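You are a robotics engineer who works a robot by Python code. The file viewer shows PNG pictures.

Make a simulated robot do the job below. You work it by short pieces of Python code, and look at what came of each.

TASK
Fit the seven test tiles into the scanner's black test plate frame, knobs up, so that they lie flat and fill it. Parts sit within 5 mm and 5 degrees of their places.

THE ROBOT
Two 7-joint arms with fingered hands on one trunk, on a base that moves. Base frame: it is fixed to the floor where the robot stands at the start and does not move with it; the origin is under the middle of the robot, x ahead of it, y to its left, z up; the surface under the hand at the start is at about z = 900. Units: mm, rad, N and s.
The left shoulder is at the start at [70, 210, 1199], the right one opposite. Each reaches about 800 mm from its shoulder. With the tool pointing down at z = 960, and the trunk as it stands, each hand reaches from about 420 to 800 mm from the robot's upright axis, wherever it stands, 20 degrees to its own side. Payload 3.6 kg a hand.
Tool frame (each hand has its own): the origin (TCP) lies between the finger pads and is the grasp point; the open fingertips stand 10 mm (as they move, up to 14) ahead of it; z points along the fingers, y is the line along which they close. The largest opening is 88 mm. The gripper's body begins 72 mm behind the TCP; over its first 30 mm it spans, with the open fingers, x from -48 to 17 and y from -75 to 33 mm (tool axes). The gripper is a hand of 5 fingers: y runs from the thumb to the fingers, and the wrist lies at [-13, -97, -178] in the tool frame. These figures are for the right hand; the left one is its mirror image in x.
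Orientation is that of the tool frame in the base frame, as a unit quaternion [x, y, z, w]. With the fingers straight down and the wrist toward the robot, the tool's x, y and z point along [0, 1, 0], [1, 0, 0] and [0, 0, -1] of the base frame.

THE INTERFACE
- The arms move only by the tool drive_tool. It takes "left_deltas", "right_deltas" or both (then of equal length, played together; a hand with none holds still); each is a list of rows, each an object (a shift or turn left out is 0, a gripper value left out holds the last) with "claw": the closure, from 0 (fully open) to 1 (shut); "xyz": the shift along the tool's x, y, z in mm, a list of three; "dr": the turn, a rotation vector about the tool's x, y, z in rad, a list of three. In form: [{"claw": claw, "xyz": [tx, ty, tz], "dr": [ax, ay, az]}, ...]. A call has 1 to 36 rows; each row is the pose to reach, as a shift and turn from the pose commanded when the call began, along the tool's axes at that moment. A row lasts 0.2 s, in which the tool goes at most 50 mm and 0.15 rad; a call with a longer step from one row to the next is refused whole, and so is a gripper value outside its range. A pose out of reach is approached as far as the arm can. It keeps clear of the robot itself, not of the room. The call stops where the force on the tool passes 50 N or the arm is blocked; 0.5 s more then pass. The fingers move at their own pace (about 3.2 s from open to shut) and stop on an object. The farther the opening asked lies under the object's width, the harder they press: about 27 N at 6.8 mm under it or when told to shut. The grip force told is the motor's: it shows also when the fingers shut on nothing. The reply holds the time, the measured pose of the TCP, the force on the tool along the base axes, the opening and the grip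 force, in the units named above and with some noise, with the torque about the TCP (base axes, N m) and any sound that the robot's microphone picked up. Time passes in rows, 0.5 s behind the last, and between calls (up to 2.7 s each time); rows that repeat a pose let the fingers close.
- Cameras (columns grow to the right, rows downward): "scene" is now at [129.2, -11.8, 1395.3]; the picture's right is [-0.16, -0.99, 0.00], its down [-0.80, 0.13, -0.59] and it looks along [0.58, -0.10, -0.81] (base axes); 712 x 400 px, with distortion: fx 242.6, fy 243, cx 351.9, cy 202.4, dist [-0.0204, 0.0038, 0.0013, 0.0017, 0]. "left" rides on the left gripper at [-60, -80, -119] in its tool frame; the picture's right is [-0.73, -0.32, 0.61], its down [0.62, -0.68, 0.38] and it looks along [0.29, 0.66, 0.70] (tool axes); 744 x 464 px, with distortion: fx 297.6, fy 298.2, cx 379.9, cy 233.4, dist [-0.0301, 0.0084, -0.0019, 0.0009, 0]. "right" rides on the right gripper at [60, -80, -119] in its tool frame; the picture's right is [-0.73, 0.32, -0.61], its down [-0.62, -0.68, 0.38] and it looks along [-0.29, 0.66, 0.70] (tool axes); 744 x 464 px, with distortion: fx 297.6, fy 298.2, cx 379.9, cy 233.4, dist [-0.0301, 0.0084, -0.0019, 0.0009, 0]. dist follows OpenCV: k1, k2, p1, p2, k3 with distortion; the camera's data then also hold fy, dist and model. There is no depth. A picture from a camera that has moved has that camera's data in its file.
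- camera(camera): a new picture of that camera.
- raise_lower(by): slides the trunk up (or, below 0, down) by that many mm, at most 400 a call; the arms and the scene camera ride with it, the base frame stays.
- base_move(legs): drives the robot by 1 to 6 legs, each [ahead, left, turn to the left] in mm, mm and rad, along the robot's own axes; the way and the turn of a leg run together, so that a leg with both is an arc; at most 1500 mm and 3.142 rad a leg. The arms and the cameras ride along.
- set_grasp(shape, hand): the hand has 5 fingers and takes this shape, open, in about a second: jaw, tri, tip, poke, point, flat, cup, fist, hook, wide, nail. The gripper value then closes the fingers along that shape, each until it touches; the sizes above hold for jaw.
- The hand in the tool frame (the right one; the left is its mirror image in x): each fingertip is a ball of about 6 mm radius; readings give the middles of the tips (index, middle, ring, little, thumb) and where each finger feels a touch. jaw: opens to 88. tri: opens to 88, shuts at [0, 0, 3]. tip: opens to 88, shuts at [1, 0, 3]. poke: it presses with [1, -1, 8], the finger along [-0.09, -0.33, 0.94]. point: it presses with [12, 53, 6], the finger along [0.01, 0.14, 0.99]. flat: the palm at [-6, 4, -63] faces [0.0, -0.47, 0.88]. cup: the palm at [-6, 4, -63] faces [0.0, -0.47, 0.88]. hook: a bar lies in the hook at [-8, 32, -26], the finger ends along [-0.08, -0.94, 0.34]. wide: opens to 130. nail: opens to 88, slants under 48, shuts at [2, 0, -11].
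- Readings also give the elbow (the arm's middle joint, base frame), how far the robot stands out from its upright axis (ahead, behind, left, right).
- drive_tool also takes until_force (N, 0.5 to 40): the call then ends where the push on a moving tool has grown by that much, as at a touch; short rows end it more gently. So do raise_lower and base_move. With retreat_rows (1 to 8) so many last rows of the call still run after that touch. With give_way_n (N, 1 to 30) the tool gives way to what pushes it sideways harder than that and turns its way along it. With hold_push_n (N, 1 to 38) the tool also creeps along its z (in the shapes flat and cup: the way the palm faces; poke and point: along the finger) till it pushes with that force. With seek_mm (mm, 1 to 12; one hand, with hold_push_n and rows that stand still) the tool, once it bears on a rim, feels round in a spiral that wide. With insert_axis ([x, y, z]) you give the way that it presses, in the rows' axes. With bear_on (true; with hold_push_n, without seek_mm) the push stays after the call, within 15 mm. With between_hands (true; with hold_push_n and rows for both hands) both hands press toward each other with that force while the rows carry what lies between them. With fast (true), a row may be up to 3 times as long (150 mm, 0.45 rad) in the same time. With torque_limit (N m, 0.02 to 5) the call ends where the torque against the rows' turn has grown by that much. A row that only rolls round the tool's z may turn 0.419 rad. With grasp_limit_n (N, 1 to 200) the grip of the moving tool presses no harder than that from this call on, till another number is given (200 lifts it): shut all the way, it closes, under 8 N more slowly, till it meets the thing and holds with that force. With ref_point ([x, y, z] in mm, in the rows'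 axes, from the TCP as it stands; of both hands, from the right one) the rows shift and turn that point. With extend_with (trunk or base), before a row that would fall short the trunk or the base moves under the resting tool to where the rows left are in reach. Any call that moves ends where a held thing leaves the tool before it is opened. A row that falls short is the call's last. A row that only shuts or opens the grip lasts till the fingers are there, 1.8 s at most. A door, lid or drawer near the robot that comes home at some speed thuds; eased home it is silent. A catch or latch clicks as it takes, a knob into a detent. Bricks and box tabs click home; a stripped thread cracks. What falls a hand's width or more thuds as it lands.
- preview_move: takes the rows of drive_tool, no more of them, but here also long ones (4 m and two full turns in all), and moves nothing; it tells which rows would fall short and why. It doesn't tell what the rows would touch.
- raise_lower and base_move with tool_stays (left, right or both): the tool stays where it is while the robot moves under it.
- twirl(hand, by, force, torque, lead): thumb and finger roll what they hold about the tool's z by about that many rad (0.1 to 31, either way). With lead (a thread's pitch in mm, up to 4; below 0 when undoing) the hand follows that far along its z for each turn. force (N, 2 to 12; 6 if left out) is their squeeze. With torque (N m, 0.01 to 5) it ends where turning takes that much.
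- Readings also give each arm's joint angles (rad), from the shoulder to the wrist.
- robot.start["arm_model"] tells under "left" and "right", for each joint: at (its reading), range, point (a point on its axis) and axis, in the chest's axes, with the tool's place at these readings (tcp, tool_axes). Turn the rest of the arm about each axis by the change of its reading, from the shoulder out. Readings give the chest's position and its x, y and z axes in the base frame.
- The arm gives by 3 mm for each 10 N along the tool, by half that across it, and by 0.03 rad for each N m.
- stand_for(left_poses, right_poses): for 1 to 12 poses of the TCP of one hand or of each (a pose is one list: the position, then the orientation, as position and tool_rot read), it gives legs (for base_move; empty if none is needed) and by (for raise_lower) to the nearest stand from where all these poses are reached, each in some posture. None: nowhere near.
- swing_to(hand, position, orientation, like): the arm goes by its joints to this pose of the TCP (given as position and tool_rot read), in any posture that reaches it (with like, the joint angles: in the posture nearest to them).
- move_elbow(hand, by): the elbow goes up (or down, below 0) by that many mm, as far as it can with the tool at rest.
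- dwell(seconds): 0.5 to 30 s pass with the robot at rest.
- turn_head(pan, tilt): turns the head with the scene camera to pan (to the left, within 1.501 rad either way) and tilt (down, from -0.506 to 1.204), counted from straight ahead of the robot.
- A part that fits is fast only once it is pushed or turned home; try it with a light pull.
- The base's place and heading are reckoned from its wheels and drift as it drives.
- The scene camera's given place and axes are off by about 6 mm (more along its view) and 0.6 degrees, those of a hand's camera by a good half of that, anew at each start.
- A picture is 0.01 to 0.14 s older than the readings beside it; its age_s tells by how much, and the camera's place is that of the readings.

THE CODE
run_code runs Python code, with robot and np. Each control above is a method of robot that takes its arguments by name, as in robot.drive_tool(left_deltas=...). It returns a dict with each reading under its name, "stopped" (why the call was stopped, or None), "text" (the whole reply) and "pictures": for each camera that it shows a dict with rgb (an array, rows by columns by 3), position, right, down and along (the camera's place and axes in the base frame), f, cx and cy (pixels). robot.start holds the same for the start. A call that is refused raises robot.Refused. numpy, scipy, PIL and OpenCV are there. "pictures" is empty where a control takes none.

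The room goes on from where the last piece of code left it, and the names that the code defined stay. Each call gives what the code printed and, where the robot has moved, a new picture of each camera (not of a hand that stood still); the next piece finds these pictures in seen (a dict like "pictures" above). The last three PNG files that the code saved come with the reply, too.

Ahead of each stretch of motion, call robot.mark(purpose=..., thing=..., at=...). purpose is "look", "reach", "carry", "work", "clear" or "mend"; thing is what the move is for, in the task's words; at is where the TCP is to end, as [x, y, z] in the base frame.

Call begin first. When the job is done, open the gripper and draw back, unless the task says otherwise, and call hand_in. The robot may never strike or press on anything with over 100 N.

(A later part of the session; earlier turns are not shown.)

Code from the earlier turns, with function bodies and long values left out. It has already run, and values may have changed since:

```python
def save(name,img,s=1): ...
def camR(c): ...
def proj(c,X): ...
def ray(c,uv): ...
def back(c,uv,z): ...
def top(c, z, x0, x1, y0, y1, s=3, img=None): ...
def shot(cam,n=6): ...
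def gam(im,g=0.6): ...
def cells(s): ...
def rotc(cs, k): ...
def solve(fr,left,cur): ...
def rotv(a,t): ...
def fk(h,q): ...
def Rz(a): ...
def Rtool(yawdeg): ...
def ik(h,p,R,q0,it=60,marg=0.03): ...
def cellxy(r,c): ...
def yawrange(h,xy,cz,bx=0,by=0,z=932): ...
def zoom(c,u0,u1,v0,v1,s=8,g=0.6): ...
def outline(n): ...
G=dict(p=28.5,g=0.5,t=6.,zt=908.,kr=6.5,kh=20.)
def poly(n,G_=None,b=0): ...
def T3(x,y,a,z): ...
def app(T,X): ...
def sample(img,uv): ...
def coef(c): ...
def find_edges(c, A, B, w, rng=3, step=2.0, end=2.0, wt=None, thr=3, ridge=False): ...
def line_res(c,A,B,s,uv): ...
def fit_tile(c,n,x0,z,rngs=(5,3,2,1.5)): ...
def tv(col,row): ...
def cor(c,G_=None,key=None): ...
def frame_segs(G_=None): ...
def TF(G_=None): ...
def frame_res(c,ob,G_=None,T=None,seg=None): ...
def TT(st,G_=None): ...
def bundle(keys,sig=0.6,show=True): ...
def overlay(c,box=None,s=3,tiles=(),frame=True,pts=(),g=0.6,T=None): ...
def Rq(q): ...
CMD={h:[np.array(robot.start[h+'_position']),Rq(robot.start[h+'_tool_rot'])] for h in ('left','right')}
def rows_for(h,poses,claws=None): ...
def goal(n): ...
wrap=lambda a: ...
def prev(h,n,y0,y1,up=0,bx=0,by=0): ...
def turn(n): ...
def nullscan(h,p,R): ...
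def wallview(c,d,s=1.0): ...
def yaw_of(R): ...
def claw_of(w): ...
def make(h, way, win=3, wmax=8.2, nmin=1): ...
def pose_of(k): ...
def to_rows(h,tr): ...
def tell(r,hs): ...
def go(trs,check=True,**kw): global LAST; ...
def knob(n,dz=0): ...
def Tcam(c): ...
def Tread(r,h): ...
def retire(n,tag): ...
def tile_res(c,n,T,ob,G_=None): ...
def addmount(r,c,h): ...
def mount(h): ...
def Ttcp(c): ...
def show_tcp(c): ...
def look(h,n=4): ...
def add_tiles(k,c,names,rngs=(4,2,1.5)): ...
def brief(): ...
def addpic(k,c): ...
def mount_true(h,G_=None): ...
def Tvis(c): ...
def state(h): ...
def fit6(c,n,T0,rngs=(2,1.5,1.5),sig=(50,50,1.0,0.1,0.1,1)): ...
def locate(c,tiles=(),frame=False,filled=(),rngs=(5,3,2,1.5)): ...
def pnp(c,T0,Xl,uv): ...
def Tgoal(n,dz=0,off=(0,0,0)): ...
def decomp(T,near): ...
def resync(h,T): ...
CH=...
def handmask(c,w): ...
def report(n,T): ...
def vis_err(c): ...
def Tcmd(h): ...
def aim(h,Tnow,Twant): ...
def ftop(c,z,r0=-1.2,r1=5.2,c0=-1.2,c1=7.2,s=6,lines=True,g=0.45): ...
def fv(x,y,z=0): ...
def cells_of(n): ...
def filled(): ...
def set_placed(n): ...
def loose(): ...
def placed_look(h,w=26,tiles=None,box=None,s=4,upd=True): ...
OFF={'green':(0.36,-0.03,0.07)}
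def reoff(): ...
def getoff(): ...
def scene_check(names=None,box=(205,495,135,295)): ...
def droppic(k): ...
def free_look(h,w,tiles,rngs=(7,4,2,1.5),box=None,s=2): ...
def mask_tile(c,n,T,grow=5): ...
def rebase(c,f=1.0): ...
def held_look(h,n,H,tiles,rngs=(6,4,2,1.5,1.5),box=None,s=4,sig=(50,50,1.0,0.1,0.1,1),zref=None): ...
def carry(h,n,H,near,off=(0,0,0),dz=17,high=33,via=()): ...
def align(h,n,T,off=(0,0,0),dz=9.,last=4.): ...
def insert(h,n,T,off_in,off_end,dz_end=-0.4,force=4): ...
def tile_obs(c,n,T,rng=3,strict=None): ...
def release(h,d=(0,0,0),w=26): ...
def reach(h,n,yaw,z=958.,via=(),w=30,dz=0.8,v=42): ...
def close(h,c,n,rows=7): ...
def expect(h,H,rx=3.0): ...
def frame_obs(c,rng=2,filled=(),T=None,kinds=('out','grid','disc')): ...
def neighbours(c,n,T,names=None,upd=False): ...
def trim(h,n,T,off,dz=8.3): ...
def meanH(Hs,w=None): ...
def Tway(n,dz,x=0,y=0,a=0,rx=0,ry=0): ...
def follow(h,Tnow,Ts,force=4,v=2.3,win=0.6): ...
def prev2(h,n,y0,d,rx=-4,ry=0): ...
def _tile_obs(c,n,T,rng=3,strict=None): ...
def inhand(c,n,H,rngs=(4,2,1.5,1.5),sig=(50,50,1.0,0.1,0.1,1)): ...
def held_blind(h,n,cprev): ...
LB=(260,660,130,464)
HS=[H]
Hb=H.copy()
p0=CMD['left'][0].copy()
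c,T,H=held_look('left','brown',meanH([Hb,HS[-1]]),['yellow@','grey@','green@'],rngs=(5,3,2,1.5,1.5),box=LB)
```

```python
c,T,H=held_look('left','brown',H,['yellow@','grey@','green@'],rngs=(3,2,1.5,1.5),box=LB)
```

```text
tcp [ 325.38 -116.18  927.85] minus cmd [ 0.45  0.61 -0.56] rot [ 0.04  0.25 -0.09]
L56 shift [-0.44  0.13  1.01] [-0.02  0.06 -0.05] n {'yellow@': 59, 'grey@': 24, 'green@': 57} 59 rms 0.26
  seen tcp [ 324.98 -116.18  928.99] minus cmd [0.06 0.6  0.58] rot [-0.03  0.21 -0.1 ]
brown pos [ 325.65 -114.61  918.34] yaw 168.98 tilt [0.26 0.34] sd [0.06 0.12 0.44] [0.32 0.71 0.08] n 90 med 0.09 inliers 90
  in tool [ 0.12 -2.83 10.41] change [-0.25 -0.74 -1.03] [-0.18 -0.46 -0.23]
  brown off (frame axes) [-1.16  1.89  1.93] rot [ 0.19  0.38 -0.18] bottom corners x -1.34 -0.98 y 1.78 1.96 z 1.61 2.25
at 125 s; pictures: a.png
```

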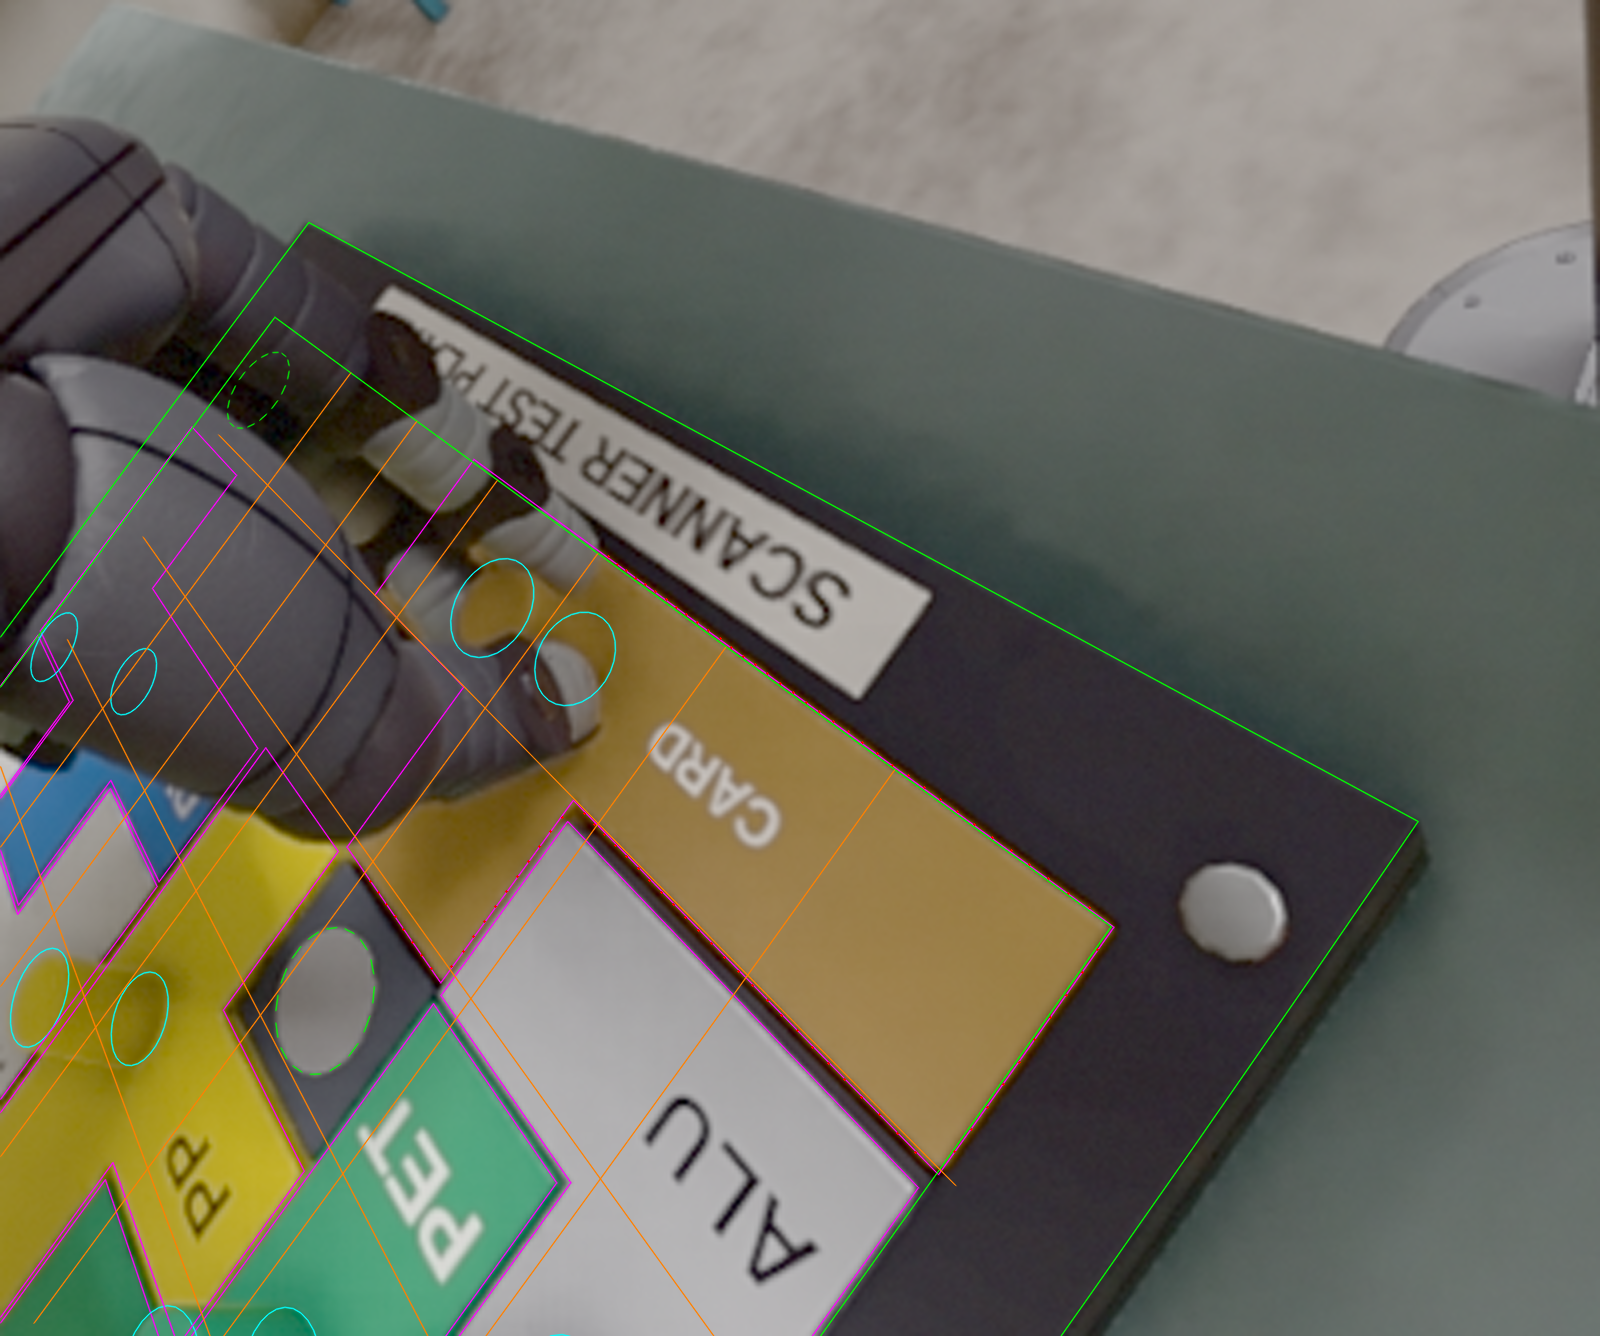

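```python
robot.mark(purpose='clear',thing='brown test tile',at=[float(a) for a in CMD['left'][0]])
r=release('left',w=24)
```

```text
left t 126.6 pos [326.4, -116.4, 928.2] err [ 1.5  0.4 -0.2] yaw -123.7 roterr [-0.08  0.27 -0.21] F [-0.4, -0.2, -0.5] M [-0.03, 0.02, -0.01] w 24.2 gf 0.0
   q [1.497, 0.23, -1.806, 1.773, 2.059, -0.789, -0.897] elbow [373.3, 253.0, 1164.6] chest [2.8, -2.4, 1194.5]
   stopped None {'left_mean force': [-0.09, 0.05, 0.76], 'right_mean force': [-0.15, -0.08, 0.14], "left joints allow a turn about the tool's z of": [1.396, -0.349]}
at 127 s; pictures: scene, left
```

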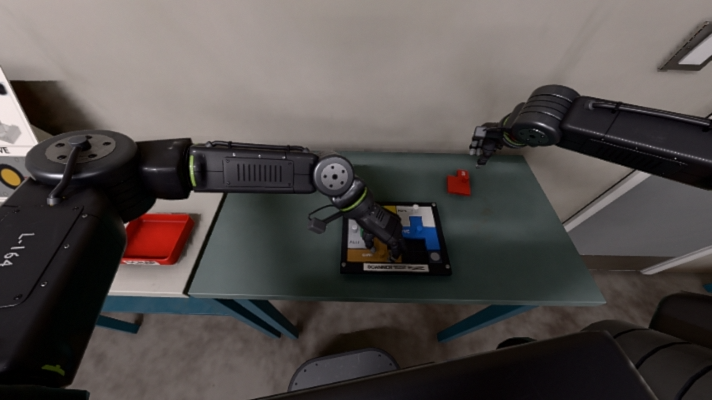

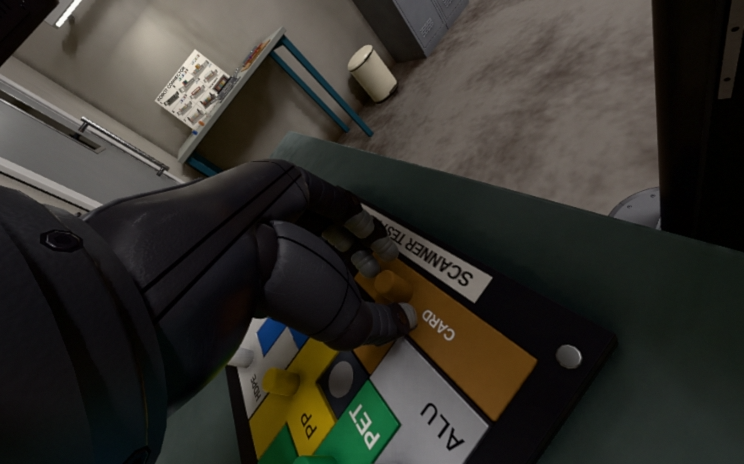

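```python
c,T,H=held_look('left','brown',np.linalg.inv(Tvis(c))@Tgoal('brown',0,(-.5,.8,0)),['yellow@','grey@','green@'],rngs=(3,2,1.5,1.5),box=LB)
x,ob,e=fit_tile(cor(c),'brown',goal('brown'),Tgoal('brown')[2,3],(3,2,1.5,1.5)); d=Rz(-G['fa'])[:2,:2]@(x[:2]-goal('brown')[:2]); print('flat fit',d,np.degrees(x[2]-goal('brown')[2]),len(ob),e)
save('b.png',zoom(c,300,600,240,464,5,0.5))
set_placed('brown'); OFF['brown']=(d[0],d[1],np.degrees(x[2]-goal('brown')[2])); reoff()
cR=free_look('right',30,['red']); print('tile in tool',(np.linalg.inv(Tvis(cR))@TT('red'))[:3,3])
```

```text
tcp [ 326.95 -116.78  927.36] minus cmd [ 2.02  0.   -1.05] rot [-0.12  0.15 -0.15]
L57 shift [-1.45  0.5   0.5 ] [-0.04  0.06  0.04] n {'yellow@': 57, 'grey@': 24, 'green@': 56} 59 rms 0.27
  seen tcp [ 325.46 -116.41  927.99] minus cmd [ 0.54  0.38 -0.43] rot [-0.19  0.2  -0.12]
brown pos [ 325.77 -114.69  917.57] yaw 168.94 tilt [ 0.45 -0.55] sd [0.06 0.12 0.52] [0.38 0.82 0.08] n 88 med 0.09 inliers 88
  in tool [-0.3  -2.75 10.19] change [-1.53 -0.46 -2.18] [0.81 0.09 0.18]
  brown off (frame axes) [-1.03  1.84  1.16] rot [ 0.55 -0.45 -0.22] bottom corners x -1.13 -0.71 y 1.75 1.96 z 0.66 1.93
flat fit [-11.1094 376.62  ] 0.2896512033890181 0 9
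tcp [ 494.54 -380.46  991.98] minus cmd [ 1.13  0.99 -1.58] rot [ 0.13 -0.08 -0.32]
R58 shift [-0.65 -0.96  0.58] [ 0.04 -0.07 -0.03] n {'red': 114} 0 rms 0.23
  seen tcp [ 493.81 -381.58  992.62] minus cmd [ 0.41 -0.13 -0.93] rot [ 0.09 -0.09 -0.39]
tile in tool [-0.168  -0.5097 82.0666]
at 127 s; pictures: b.png, a.png
```

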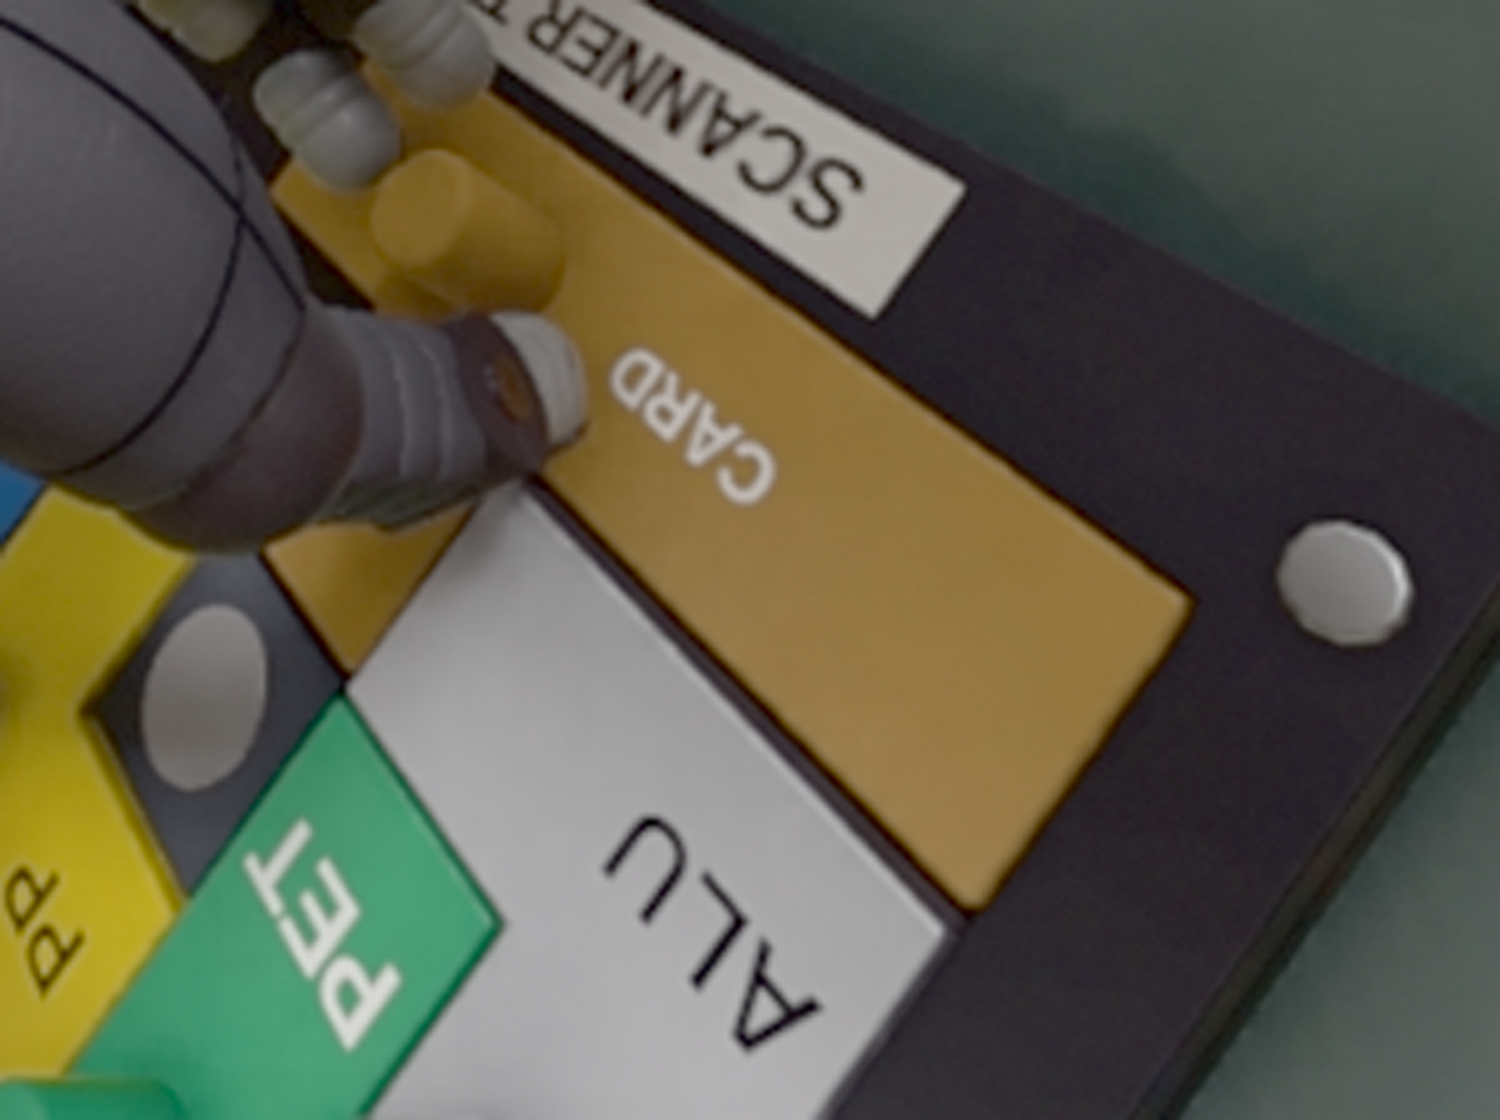

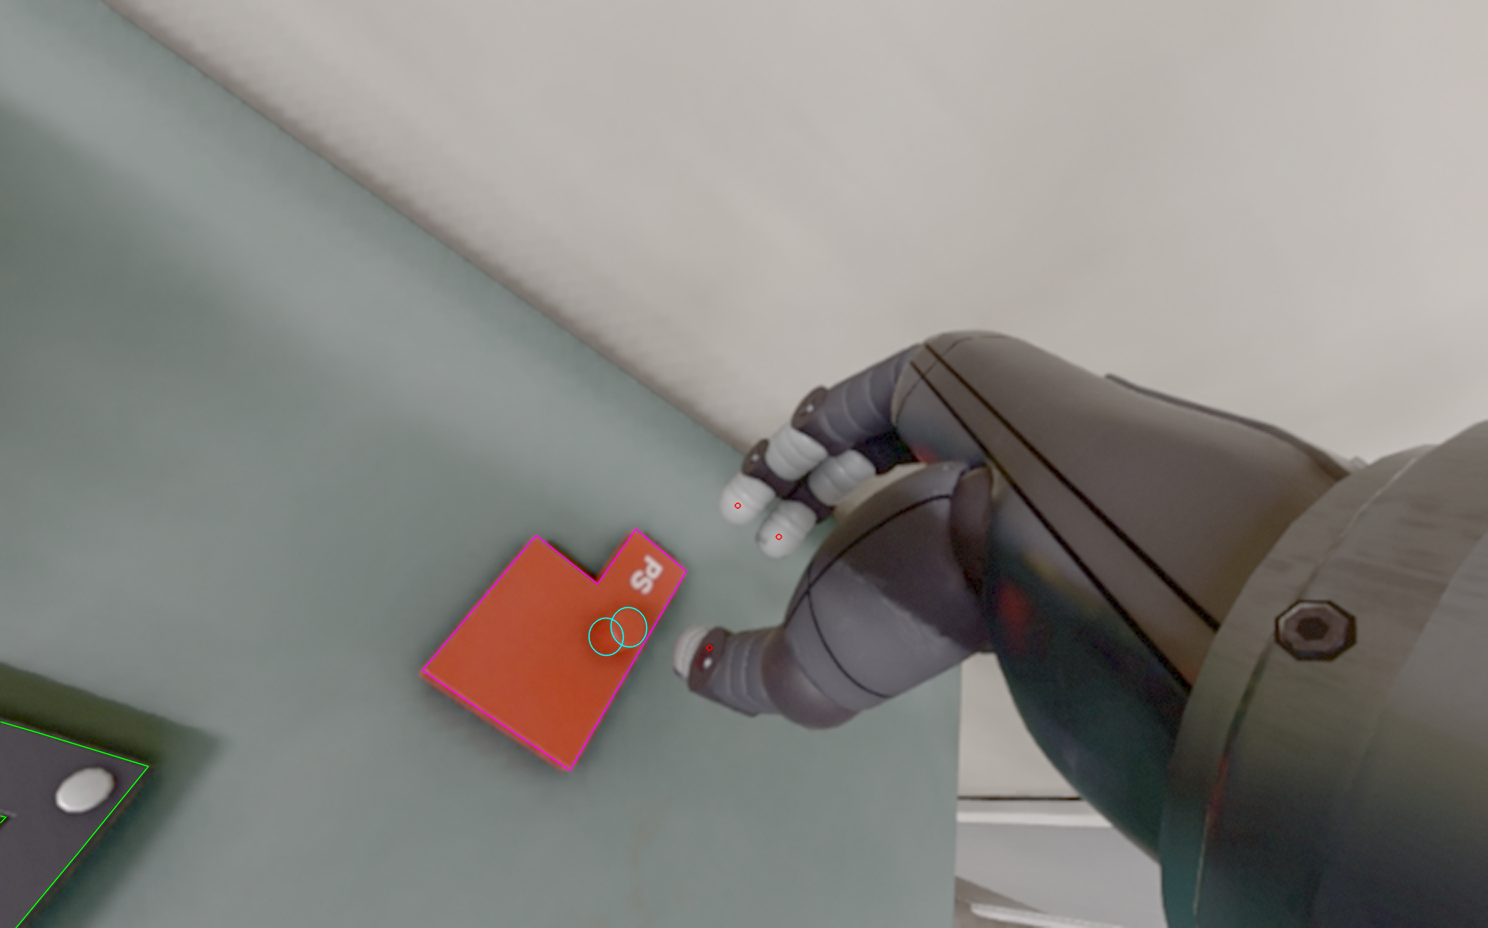

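```python
OFF['brown']=(-0.9,1.3,-0.2); reoff()
trL=make('left',[dict(p=CMD['left'][0]+[0,0,38],v=15),dict(p=np.array([450.,240,1030]),yaw=-40,tilt=np.zeros(3),v=40)],win=2.5)
robot.mark(purpose='reach',thing='red test tile',at=[float(a) for a in knob('red',0.8)])
trR=make('right',[dict(p=knob('red',0.8),v=7)],win=3); print(len(trL),len(trR))
r=go({'left':trL,'right':trR})
```

```text
15 13
left t 131.2 pos [450.8, 238.3, 1029.6] err [ 0.8 -1.7 -0.4] yaw -39.9 roterr [-0.2   0.16  0.05] F [0.5, 0.3, 0.5] M [-0.01, -0.03, -0.01] w 24.3 gf 0.1
   q [2.105, 1.326, -2.114, 2.182, 1.564, -0.84, 0.161] elbow [162.0, 501.3, 1232.8] chest [3.2, -0.3, 1194.5]
right t 131.2 pos [494.5, -380.4, 921.7] err [ 1.1  1.1 -2.7] yaw -18.4 roterr [ 0.    0.   -0.39] F [-0.3, -0.3, 0.5] M [-0.01, 0.0, -0.01] w 28.9 gf 0.1
   q [1.829, 1.354, -2.173, 2.005, 0.808, -0.941, 1.293] elbow [161.9, -503.9, 1198.1] chest [3.2, -0.3, 1194.5]
   stopped None {"left joints allow a turn about the tool's z of": [1.571, -2.094], "right joints allow a turn about the tool's z of": [1.396, -2.269]}
at 131 s; pictures: scene, right, left
```

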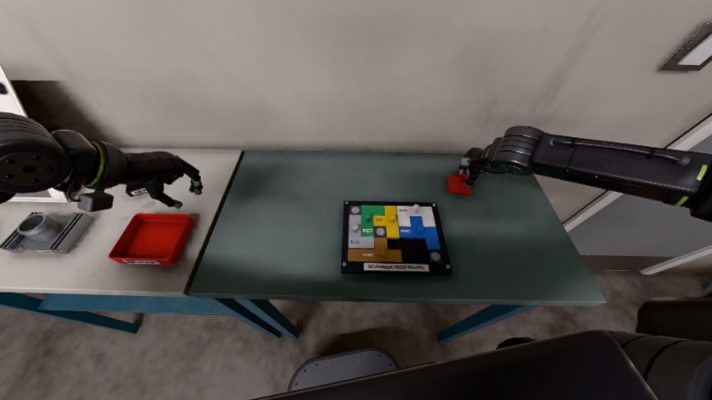

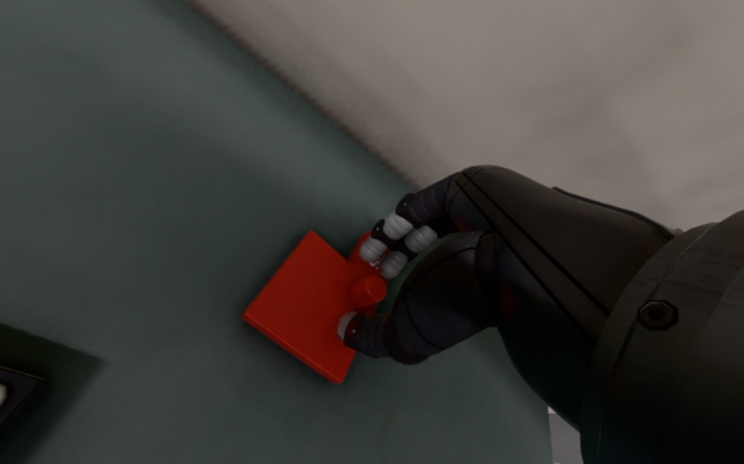

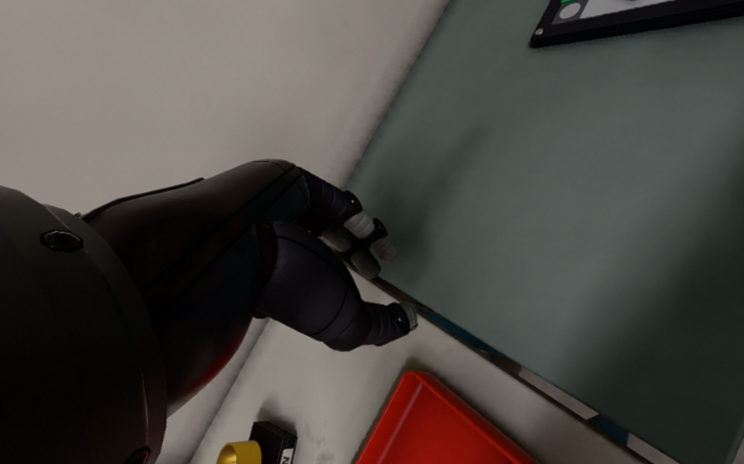

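```python
c=free_look('right',30,['red'],box=(200,500,180,440),s=4); print('tile in tool',(np.linalg.inv(Tvis(c))@TT('red'))[:3,3])
cs=scene_check([],box=(320,470,185,290))
```

```text
tcp [ 492.82 -380.66  922.59] minus cmd [-0.58  0.79 -1.77] rot [ 0.03 -0.06 -0.33]
R59 shift [ 1.37 -0.35  0.98] [ 0.02 -0.07 -0.08] n {'red': 104} 0 rms 0.22
  seen tcp [ 494.16 -381.14  923.64] minus cmd [ 0.76  0.32 -0.72] rot [ 0.02 -0.11 -0.43]
tile in tool [-0.5531 -0.6469 13.0796]
S60 shift [-0.14  0.1   0.12] [-0.01 -0.    0.  ] n {} 294 rms 0.13
   green@ [-0.03 -0.82] 1.29 66 0.67
   yellow@ [0.27 0.43] 0.15 100 0.42
   grey@ [0.6  0.18] 0.19 118 0.14
   white@ [ 0.12 -0.27] -0.23 127 0.15
   blue@ [-2.81 -0.44] -2.07 101 0.7
   brown@ [ 0.23 -0.84] 0.68 140 0.41
at 131 s; pictures: a.png, b.png
```

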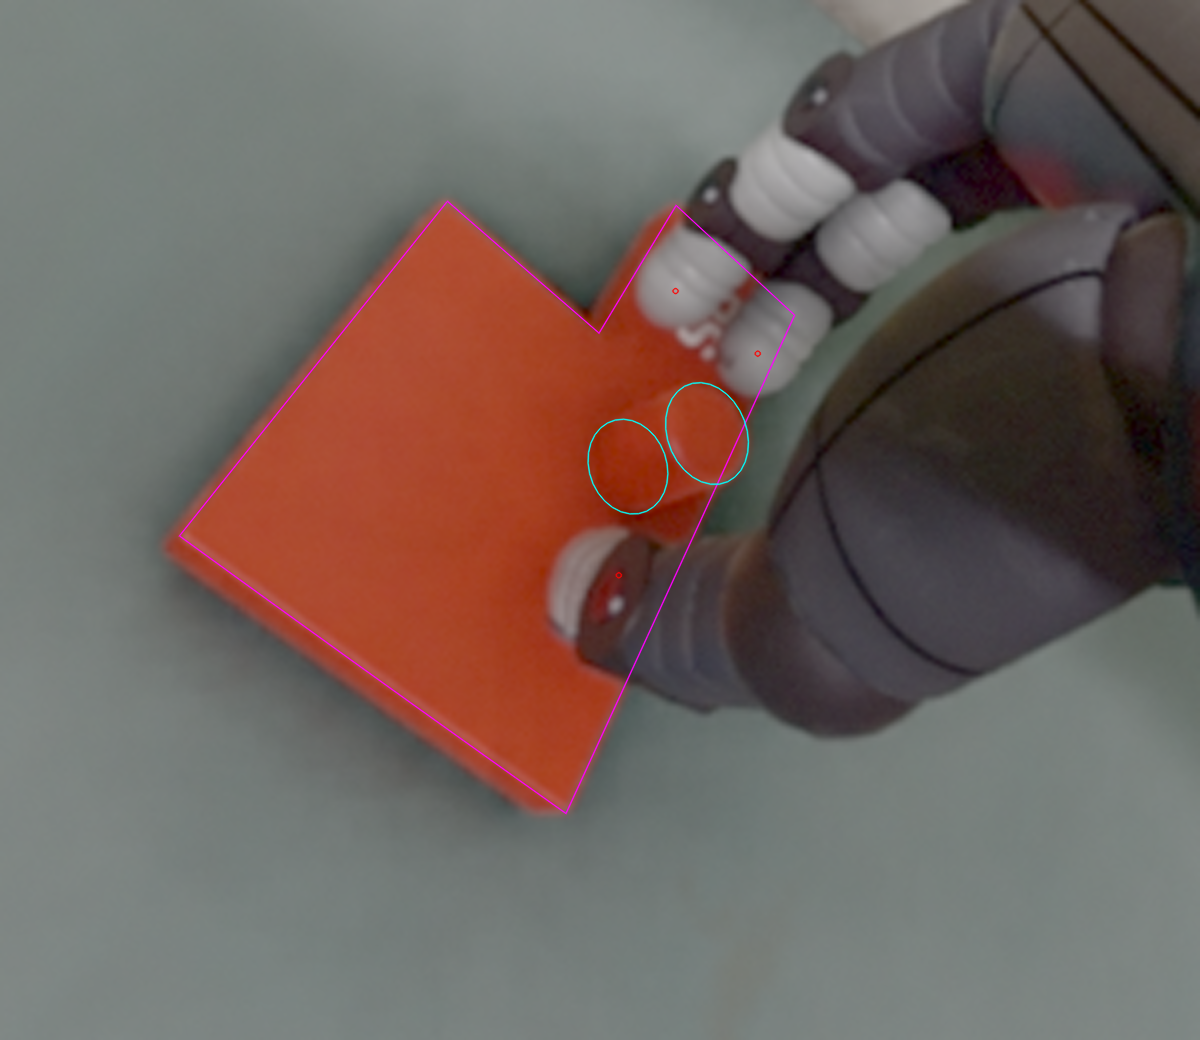

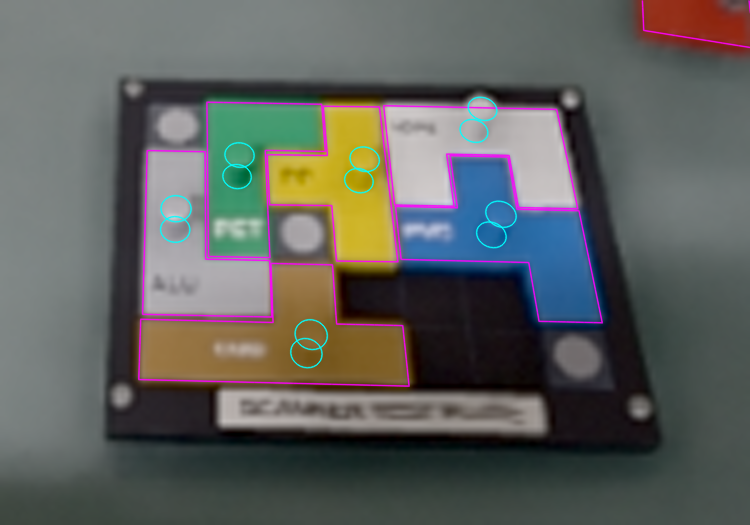

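```python
r=close('right',c,'red')
```

```text
right t 134.0 pos [494.3, -381.0, 923.3] err [ 1.1  0.7 -1.5] yaw -18.4 roterr [ 0.    0.   -0.39] F [-0.8, -0.5, -0.9] M [0.02, 0.0, 0.0] w 6.0 gf 8.2
   q [1.831, 1.356, -2.173, 2.004, 0.81, -0.941, 1.288] elbow [159.9, -501.5, 1200.3] chest [3.2, -0.3, 1194.5]
   stopped None {'left_mean force': [-0.13, 0.08, 0.2], 'right_mean force': [0.12, -0.05, -0.1], 'right_touch': [[4.1, 3.2, 2.6], [-4.8, 5.0, 2.6], None, None, [-1.6, -7.0, 1.5]], "right joints allow a turn about the tool's z of": [1.396, -2.269]}
[[6.7, 4.9, 3.1], [-6.8, 7.8, 2.8], [-20.7, -5.3, -53.4], [-30.6, -4.8, -58.7], [0.5, -11.5, 1.6]]
at 134 s; pictures: scene, right
```

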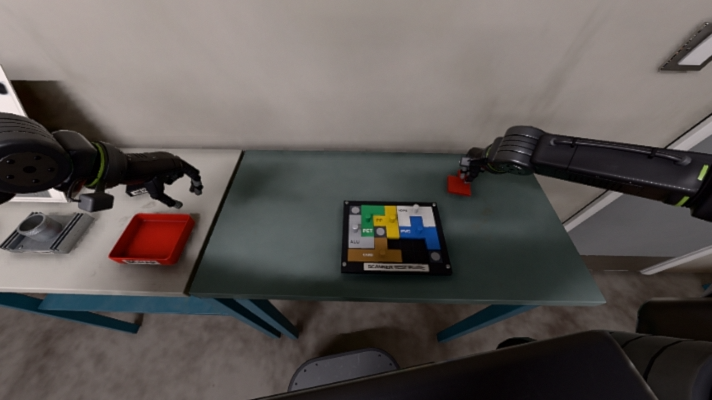

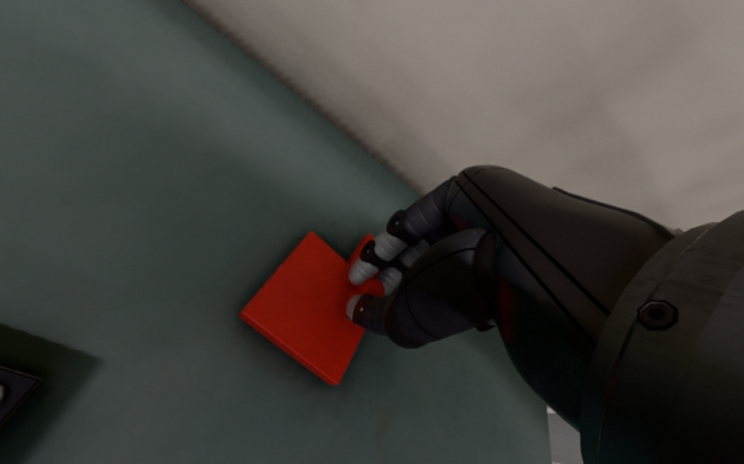

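```python
c,T,H=held_blind('right','red',c); H0=H.copy()
```

```text
tcp [ 493.83 -381.41  922.67] minus cmd [ 0.68  0.34 -2.11] rot [ 0.1  -0.03 -0.42]
red pos [ 492.04 -381.28  909.29] yaw -22.68 tilt [-0.06  0.03] sd [0.07 0.07 0.18] [0.4  0.22 0.1 ] n 109 med 0.05 inliers 108
  in tool [-0.47 -1.74 13.38] change [ 0.33 -0.54  0.18] [-0.1  -0.12  1.44]
at 134 s; pictures: a.png
```

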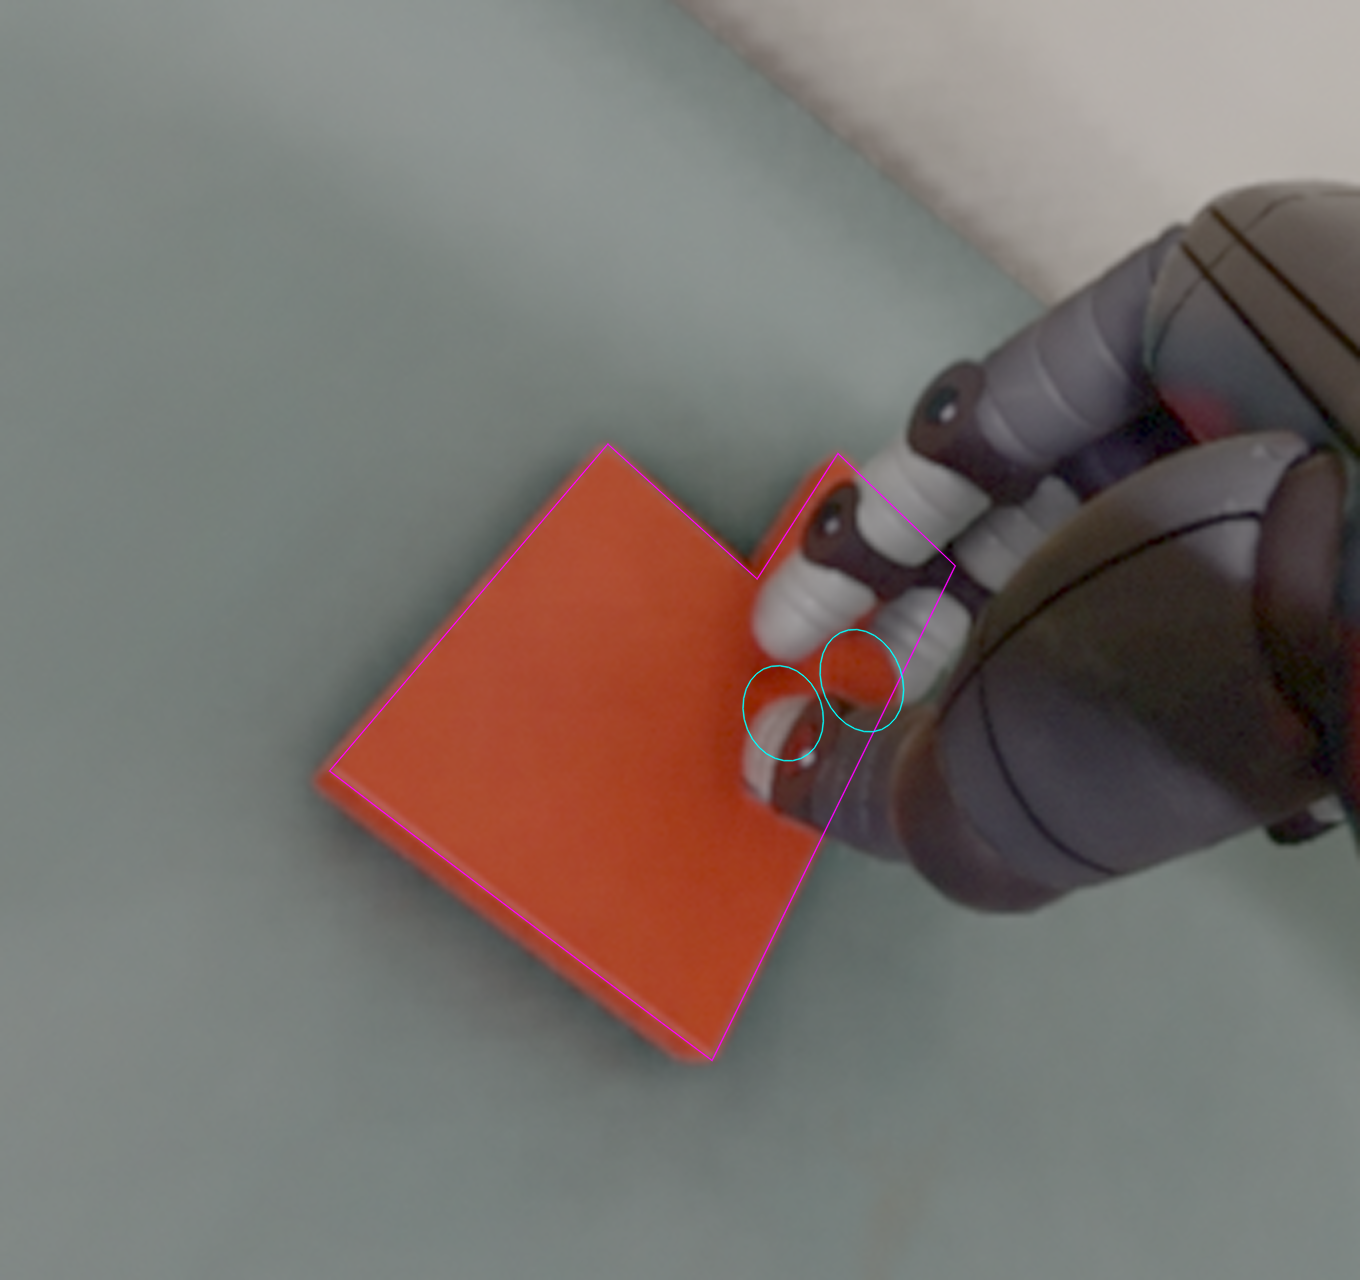

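```python
H=expect('right',H)
r=carry('right','red',H,84,(-0.7,0.3,1.5),dz=22,high=39)
```

```text
{'p': array([ 342.44  , -174.6915,  950.7868]), 'yaw': np.float64(84.91971013923467), 'tilt': array([ 0.0525, -0.0018,  0.    ])}
20
right t 138.4 pos [344.9, -171.6, 949.8] err [ 2.5  3.1 -1. ] yaw 84.5 roterr [ 0.08 -0.14 -0.43] F [0.0, 0.0, -0.4] M [0.01, 0.01, -0.01] w 5.5 gf 8.6
   q [1.803, 1.319, -2.1, 2.323, 1.855, -0.717, -0.717] elbow [169.9, -500.3, 1205.7] chest [3.1, -0.0, 1194.4]
   stopped None {'right_touch': [[3.3, 3.3, 3.0], [-5.0, 4.8, 4.0], None, None, [-2.0, -7.5, 2.2]], "right joints allow a turn about the tool's z of": [0.524, -3.142]}
[[6.7, 4.9, 3.1], [-6.8, 7.8, 2.8], [-20.6, -4.4, -55.1], [-31.0, -4.1, -58.7], [0.5, -11.5, 1.6]]
at 138 s; pictures: scene, right
```

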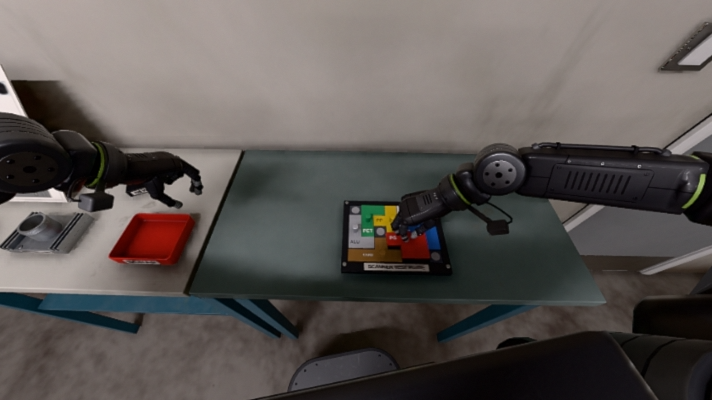

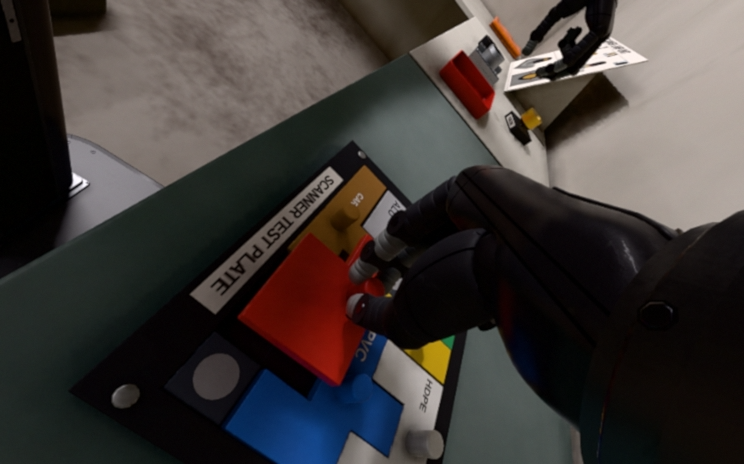

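```python
RB=(120,520,130,464)
c,T,H=held_look('right','red',H,['yellow@','blue@','grey@','green@','white@'],rngs=(9,6,4,2,1.5,1.5),box=RB); neighbours(c,'red',T); HS=[H]
```

```text
tcp [ 344.93 -171.95  951.55] minus cmd [2.49 2.74 0.77] rot [ 0.08 -0.1  -0.37]
R62 shift [ 0.69  1.8  -0.35] [ 0.05 -0.09 -0.09] n {'yellow@': 28, 'blue@': 75, 'grey@': 9, 'green@': 1, 'white@': 79} 89 rms 0.24
  seen tcp [ 345.82 -170.21  951.28] minus cmd [3.38 4.48 0.5 ] rot [ 0.12 -0.12 -0.5 ]
red pos [ 345.44 -171.9   938.6 ] yaw 80.67 tilt [ 1.06 -1.14] sd [0.08 0.09 0.2 ] [0.23 0.44 0.12] n 115 med 0.18 inliers 97
  in tool [ 0.2  -2.41 12.57] change [ 0.67 -0.13  0.3 ] [-1.03 -0.91 -0.54]
  red off (frame axes) [ 1.13  5.19 22.19] rot [ 1.25 -0.94  1.49] bottom corners x 0.15 2.34 y 4.27 5.71 z 20.62 23.31
   yellow lies off [0.81 0.93] 0.25 n 29 edges [3, 4, 5] rms 0.08 had [0.   0.75 0.5 ]
   white lies off [0.94 0.07] -0.06 n 79 edges [0, 1, 2, 3, 4, 5, 7] rms 0.22 had [0.9  0.15 0.  ]
   blue lies off [1.21 0.06] 0.0 n 85 edges [0, 1, 3, 4, 5, 7, 8, 9] rms 0.29 had [ 1.15 -0.1  -0.23]
   brown lies off [-0.92  1.26] -0.42 n 89 edges [0, 1, 2, 3, 5, 6] rms 0.28 had [-0.9  1.3 -0.2]
at 138 s; pictures: a.png
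```

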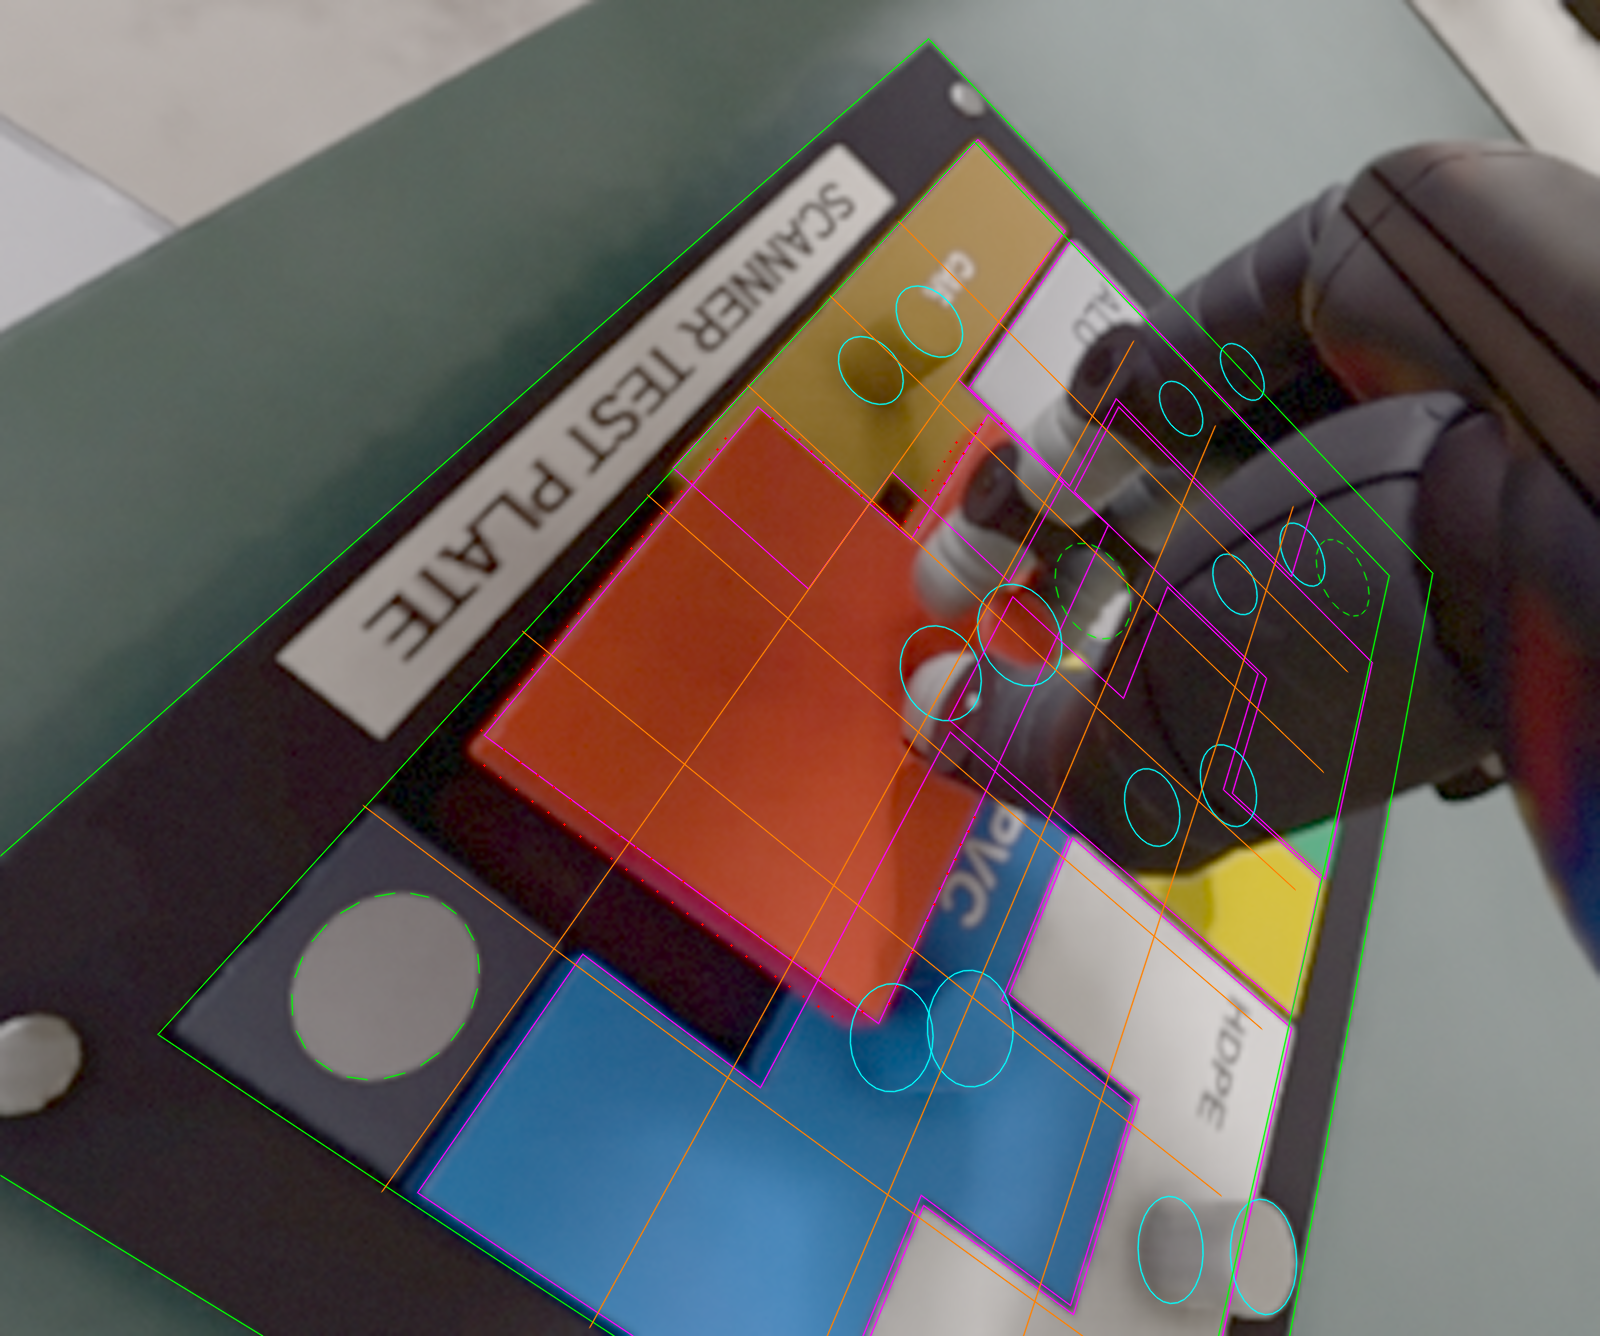

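```python
CH['red']=[1,-1.4,0]
T,H,ob=inhand(c,'red',H,(2,1.5,1.5)); report('red',T)
r=align('right','red',T,(0.1,0.7,0),dz=9.0)
```

```text
red pos [ 344.9  -172.22  939.52] yaw 80.26 tilt [ 0.23 -2.52] sd [0.1  0.11 0.2 ] [0.27 0.43 0.14] n 106 med 0.26 inliers 76
  in tool [ 0.71 -2.73 11.63] change [ 0.51 -0.32 -0.93] [ 0.68 -1.47  0.35]
  red off (frame axes) [ 0.66  4.77 23.11] rot [ 0.68 -2.44  1.09] bottom corners x 0.14 1.79 y 4.08 5.12 z 20.88 24.16
{'p': array([ 341.58  , -178.5056,  936.7842]), 'yaw': np.float64(83.76653141497295), 'tilt': array([0.0493, 0.0413, 0.    ])}
right t 139.9 pos [343.7, -176.4, 936.0] err [ 2.1  2.1 -0.8] yaw 83.4 roterr [ 0.15 -0.23 -0.31] F [0.6, -0.6, -1.0] M [-0.02, -0.01, 0.0] w 5.5 gf 8.3
   q [1.766, 1.309, -2.112, 2.29, 1.873, -0.709, -0.733] elbow [173.7, -501.7, 1201.7] chest [3.1, -0.0, 1194.4]
   stopped None {'right_touch': [[3.9, 2.8, 3.1], [-5.1, 4.8, 3.2], None, None, [-1.7, -6.8, 1.9]], "right joints allow a turn about the tool's z of": [0.524, -2.967]}
at 140 s; pictures: scene, right
```

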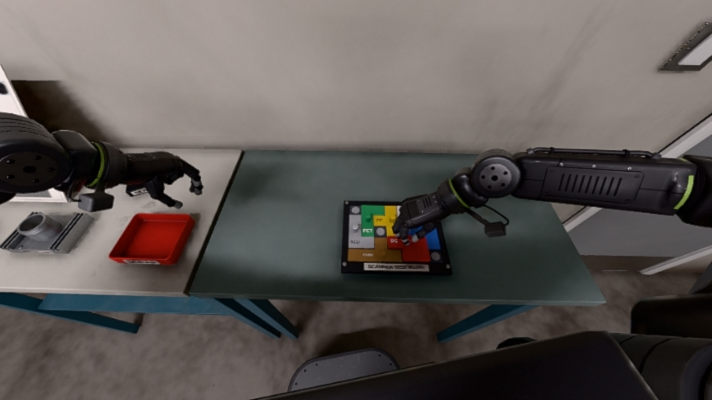

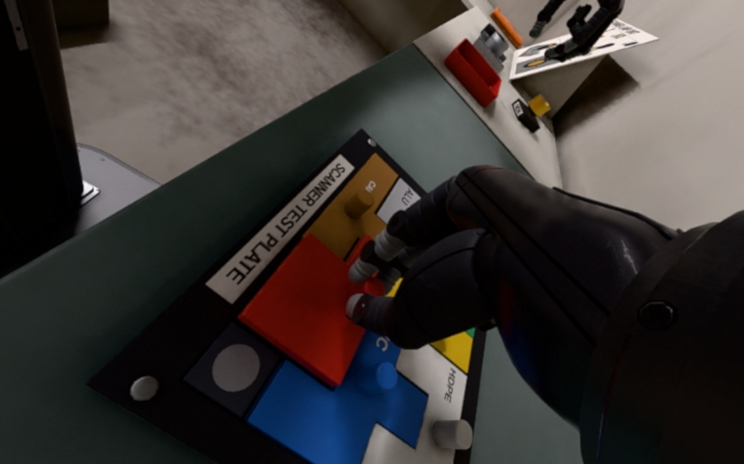

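```python
LM=['yellow@','blue@','brown@','white@']
c,T,H=held_look('right','red',H,LM,rngs=(4,2,1.5,1.5),box=RB); HS.append(H)
```

```text
tcp [ 342.21 -177.26  935.42] minus cmd [ 0.63  1.24 -1.37] rot [ 0.14 -0.23 -0.47]
R63 shift [2.28 2.59 1.59] [-0.04 -0.09 -0.02] n {'yellow@': 22, 'blue@': 54, 'brown@': 59, 'white@': 72} 78 rms 0.27
  seen tcp [ 344.63 -174.52  937.18] minus cmd [3.05 3.99 0.4 ] rot [ 0.22 -0.28 -0.5 ]
red pos [ 343.39 -176.41  924.82] yaw 79.71 tilt [0.35 1.44] sd [0.07 0.09 0.19] [0.23 0.42 0.11] n 110 med 0.13 inliers 101
  in tool [ 0.49 -2.63 12.28] change [-0.22  0.1   0.65] [-0.03  1.63 -0.47]
  red off (frame axes) [-0.03  0.37  8.41] rot [0.08 1.48 0.54] bottom corners x -0.61 0.19 y -0.01 0.51 z 8.0 9.5
at 140 s; pictures: a.png
```

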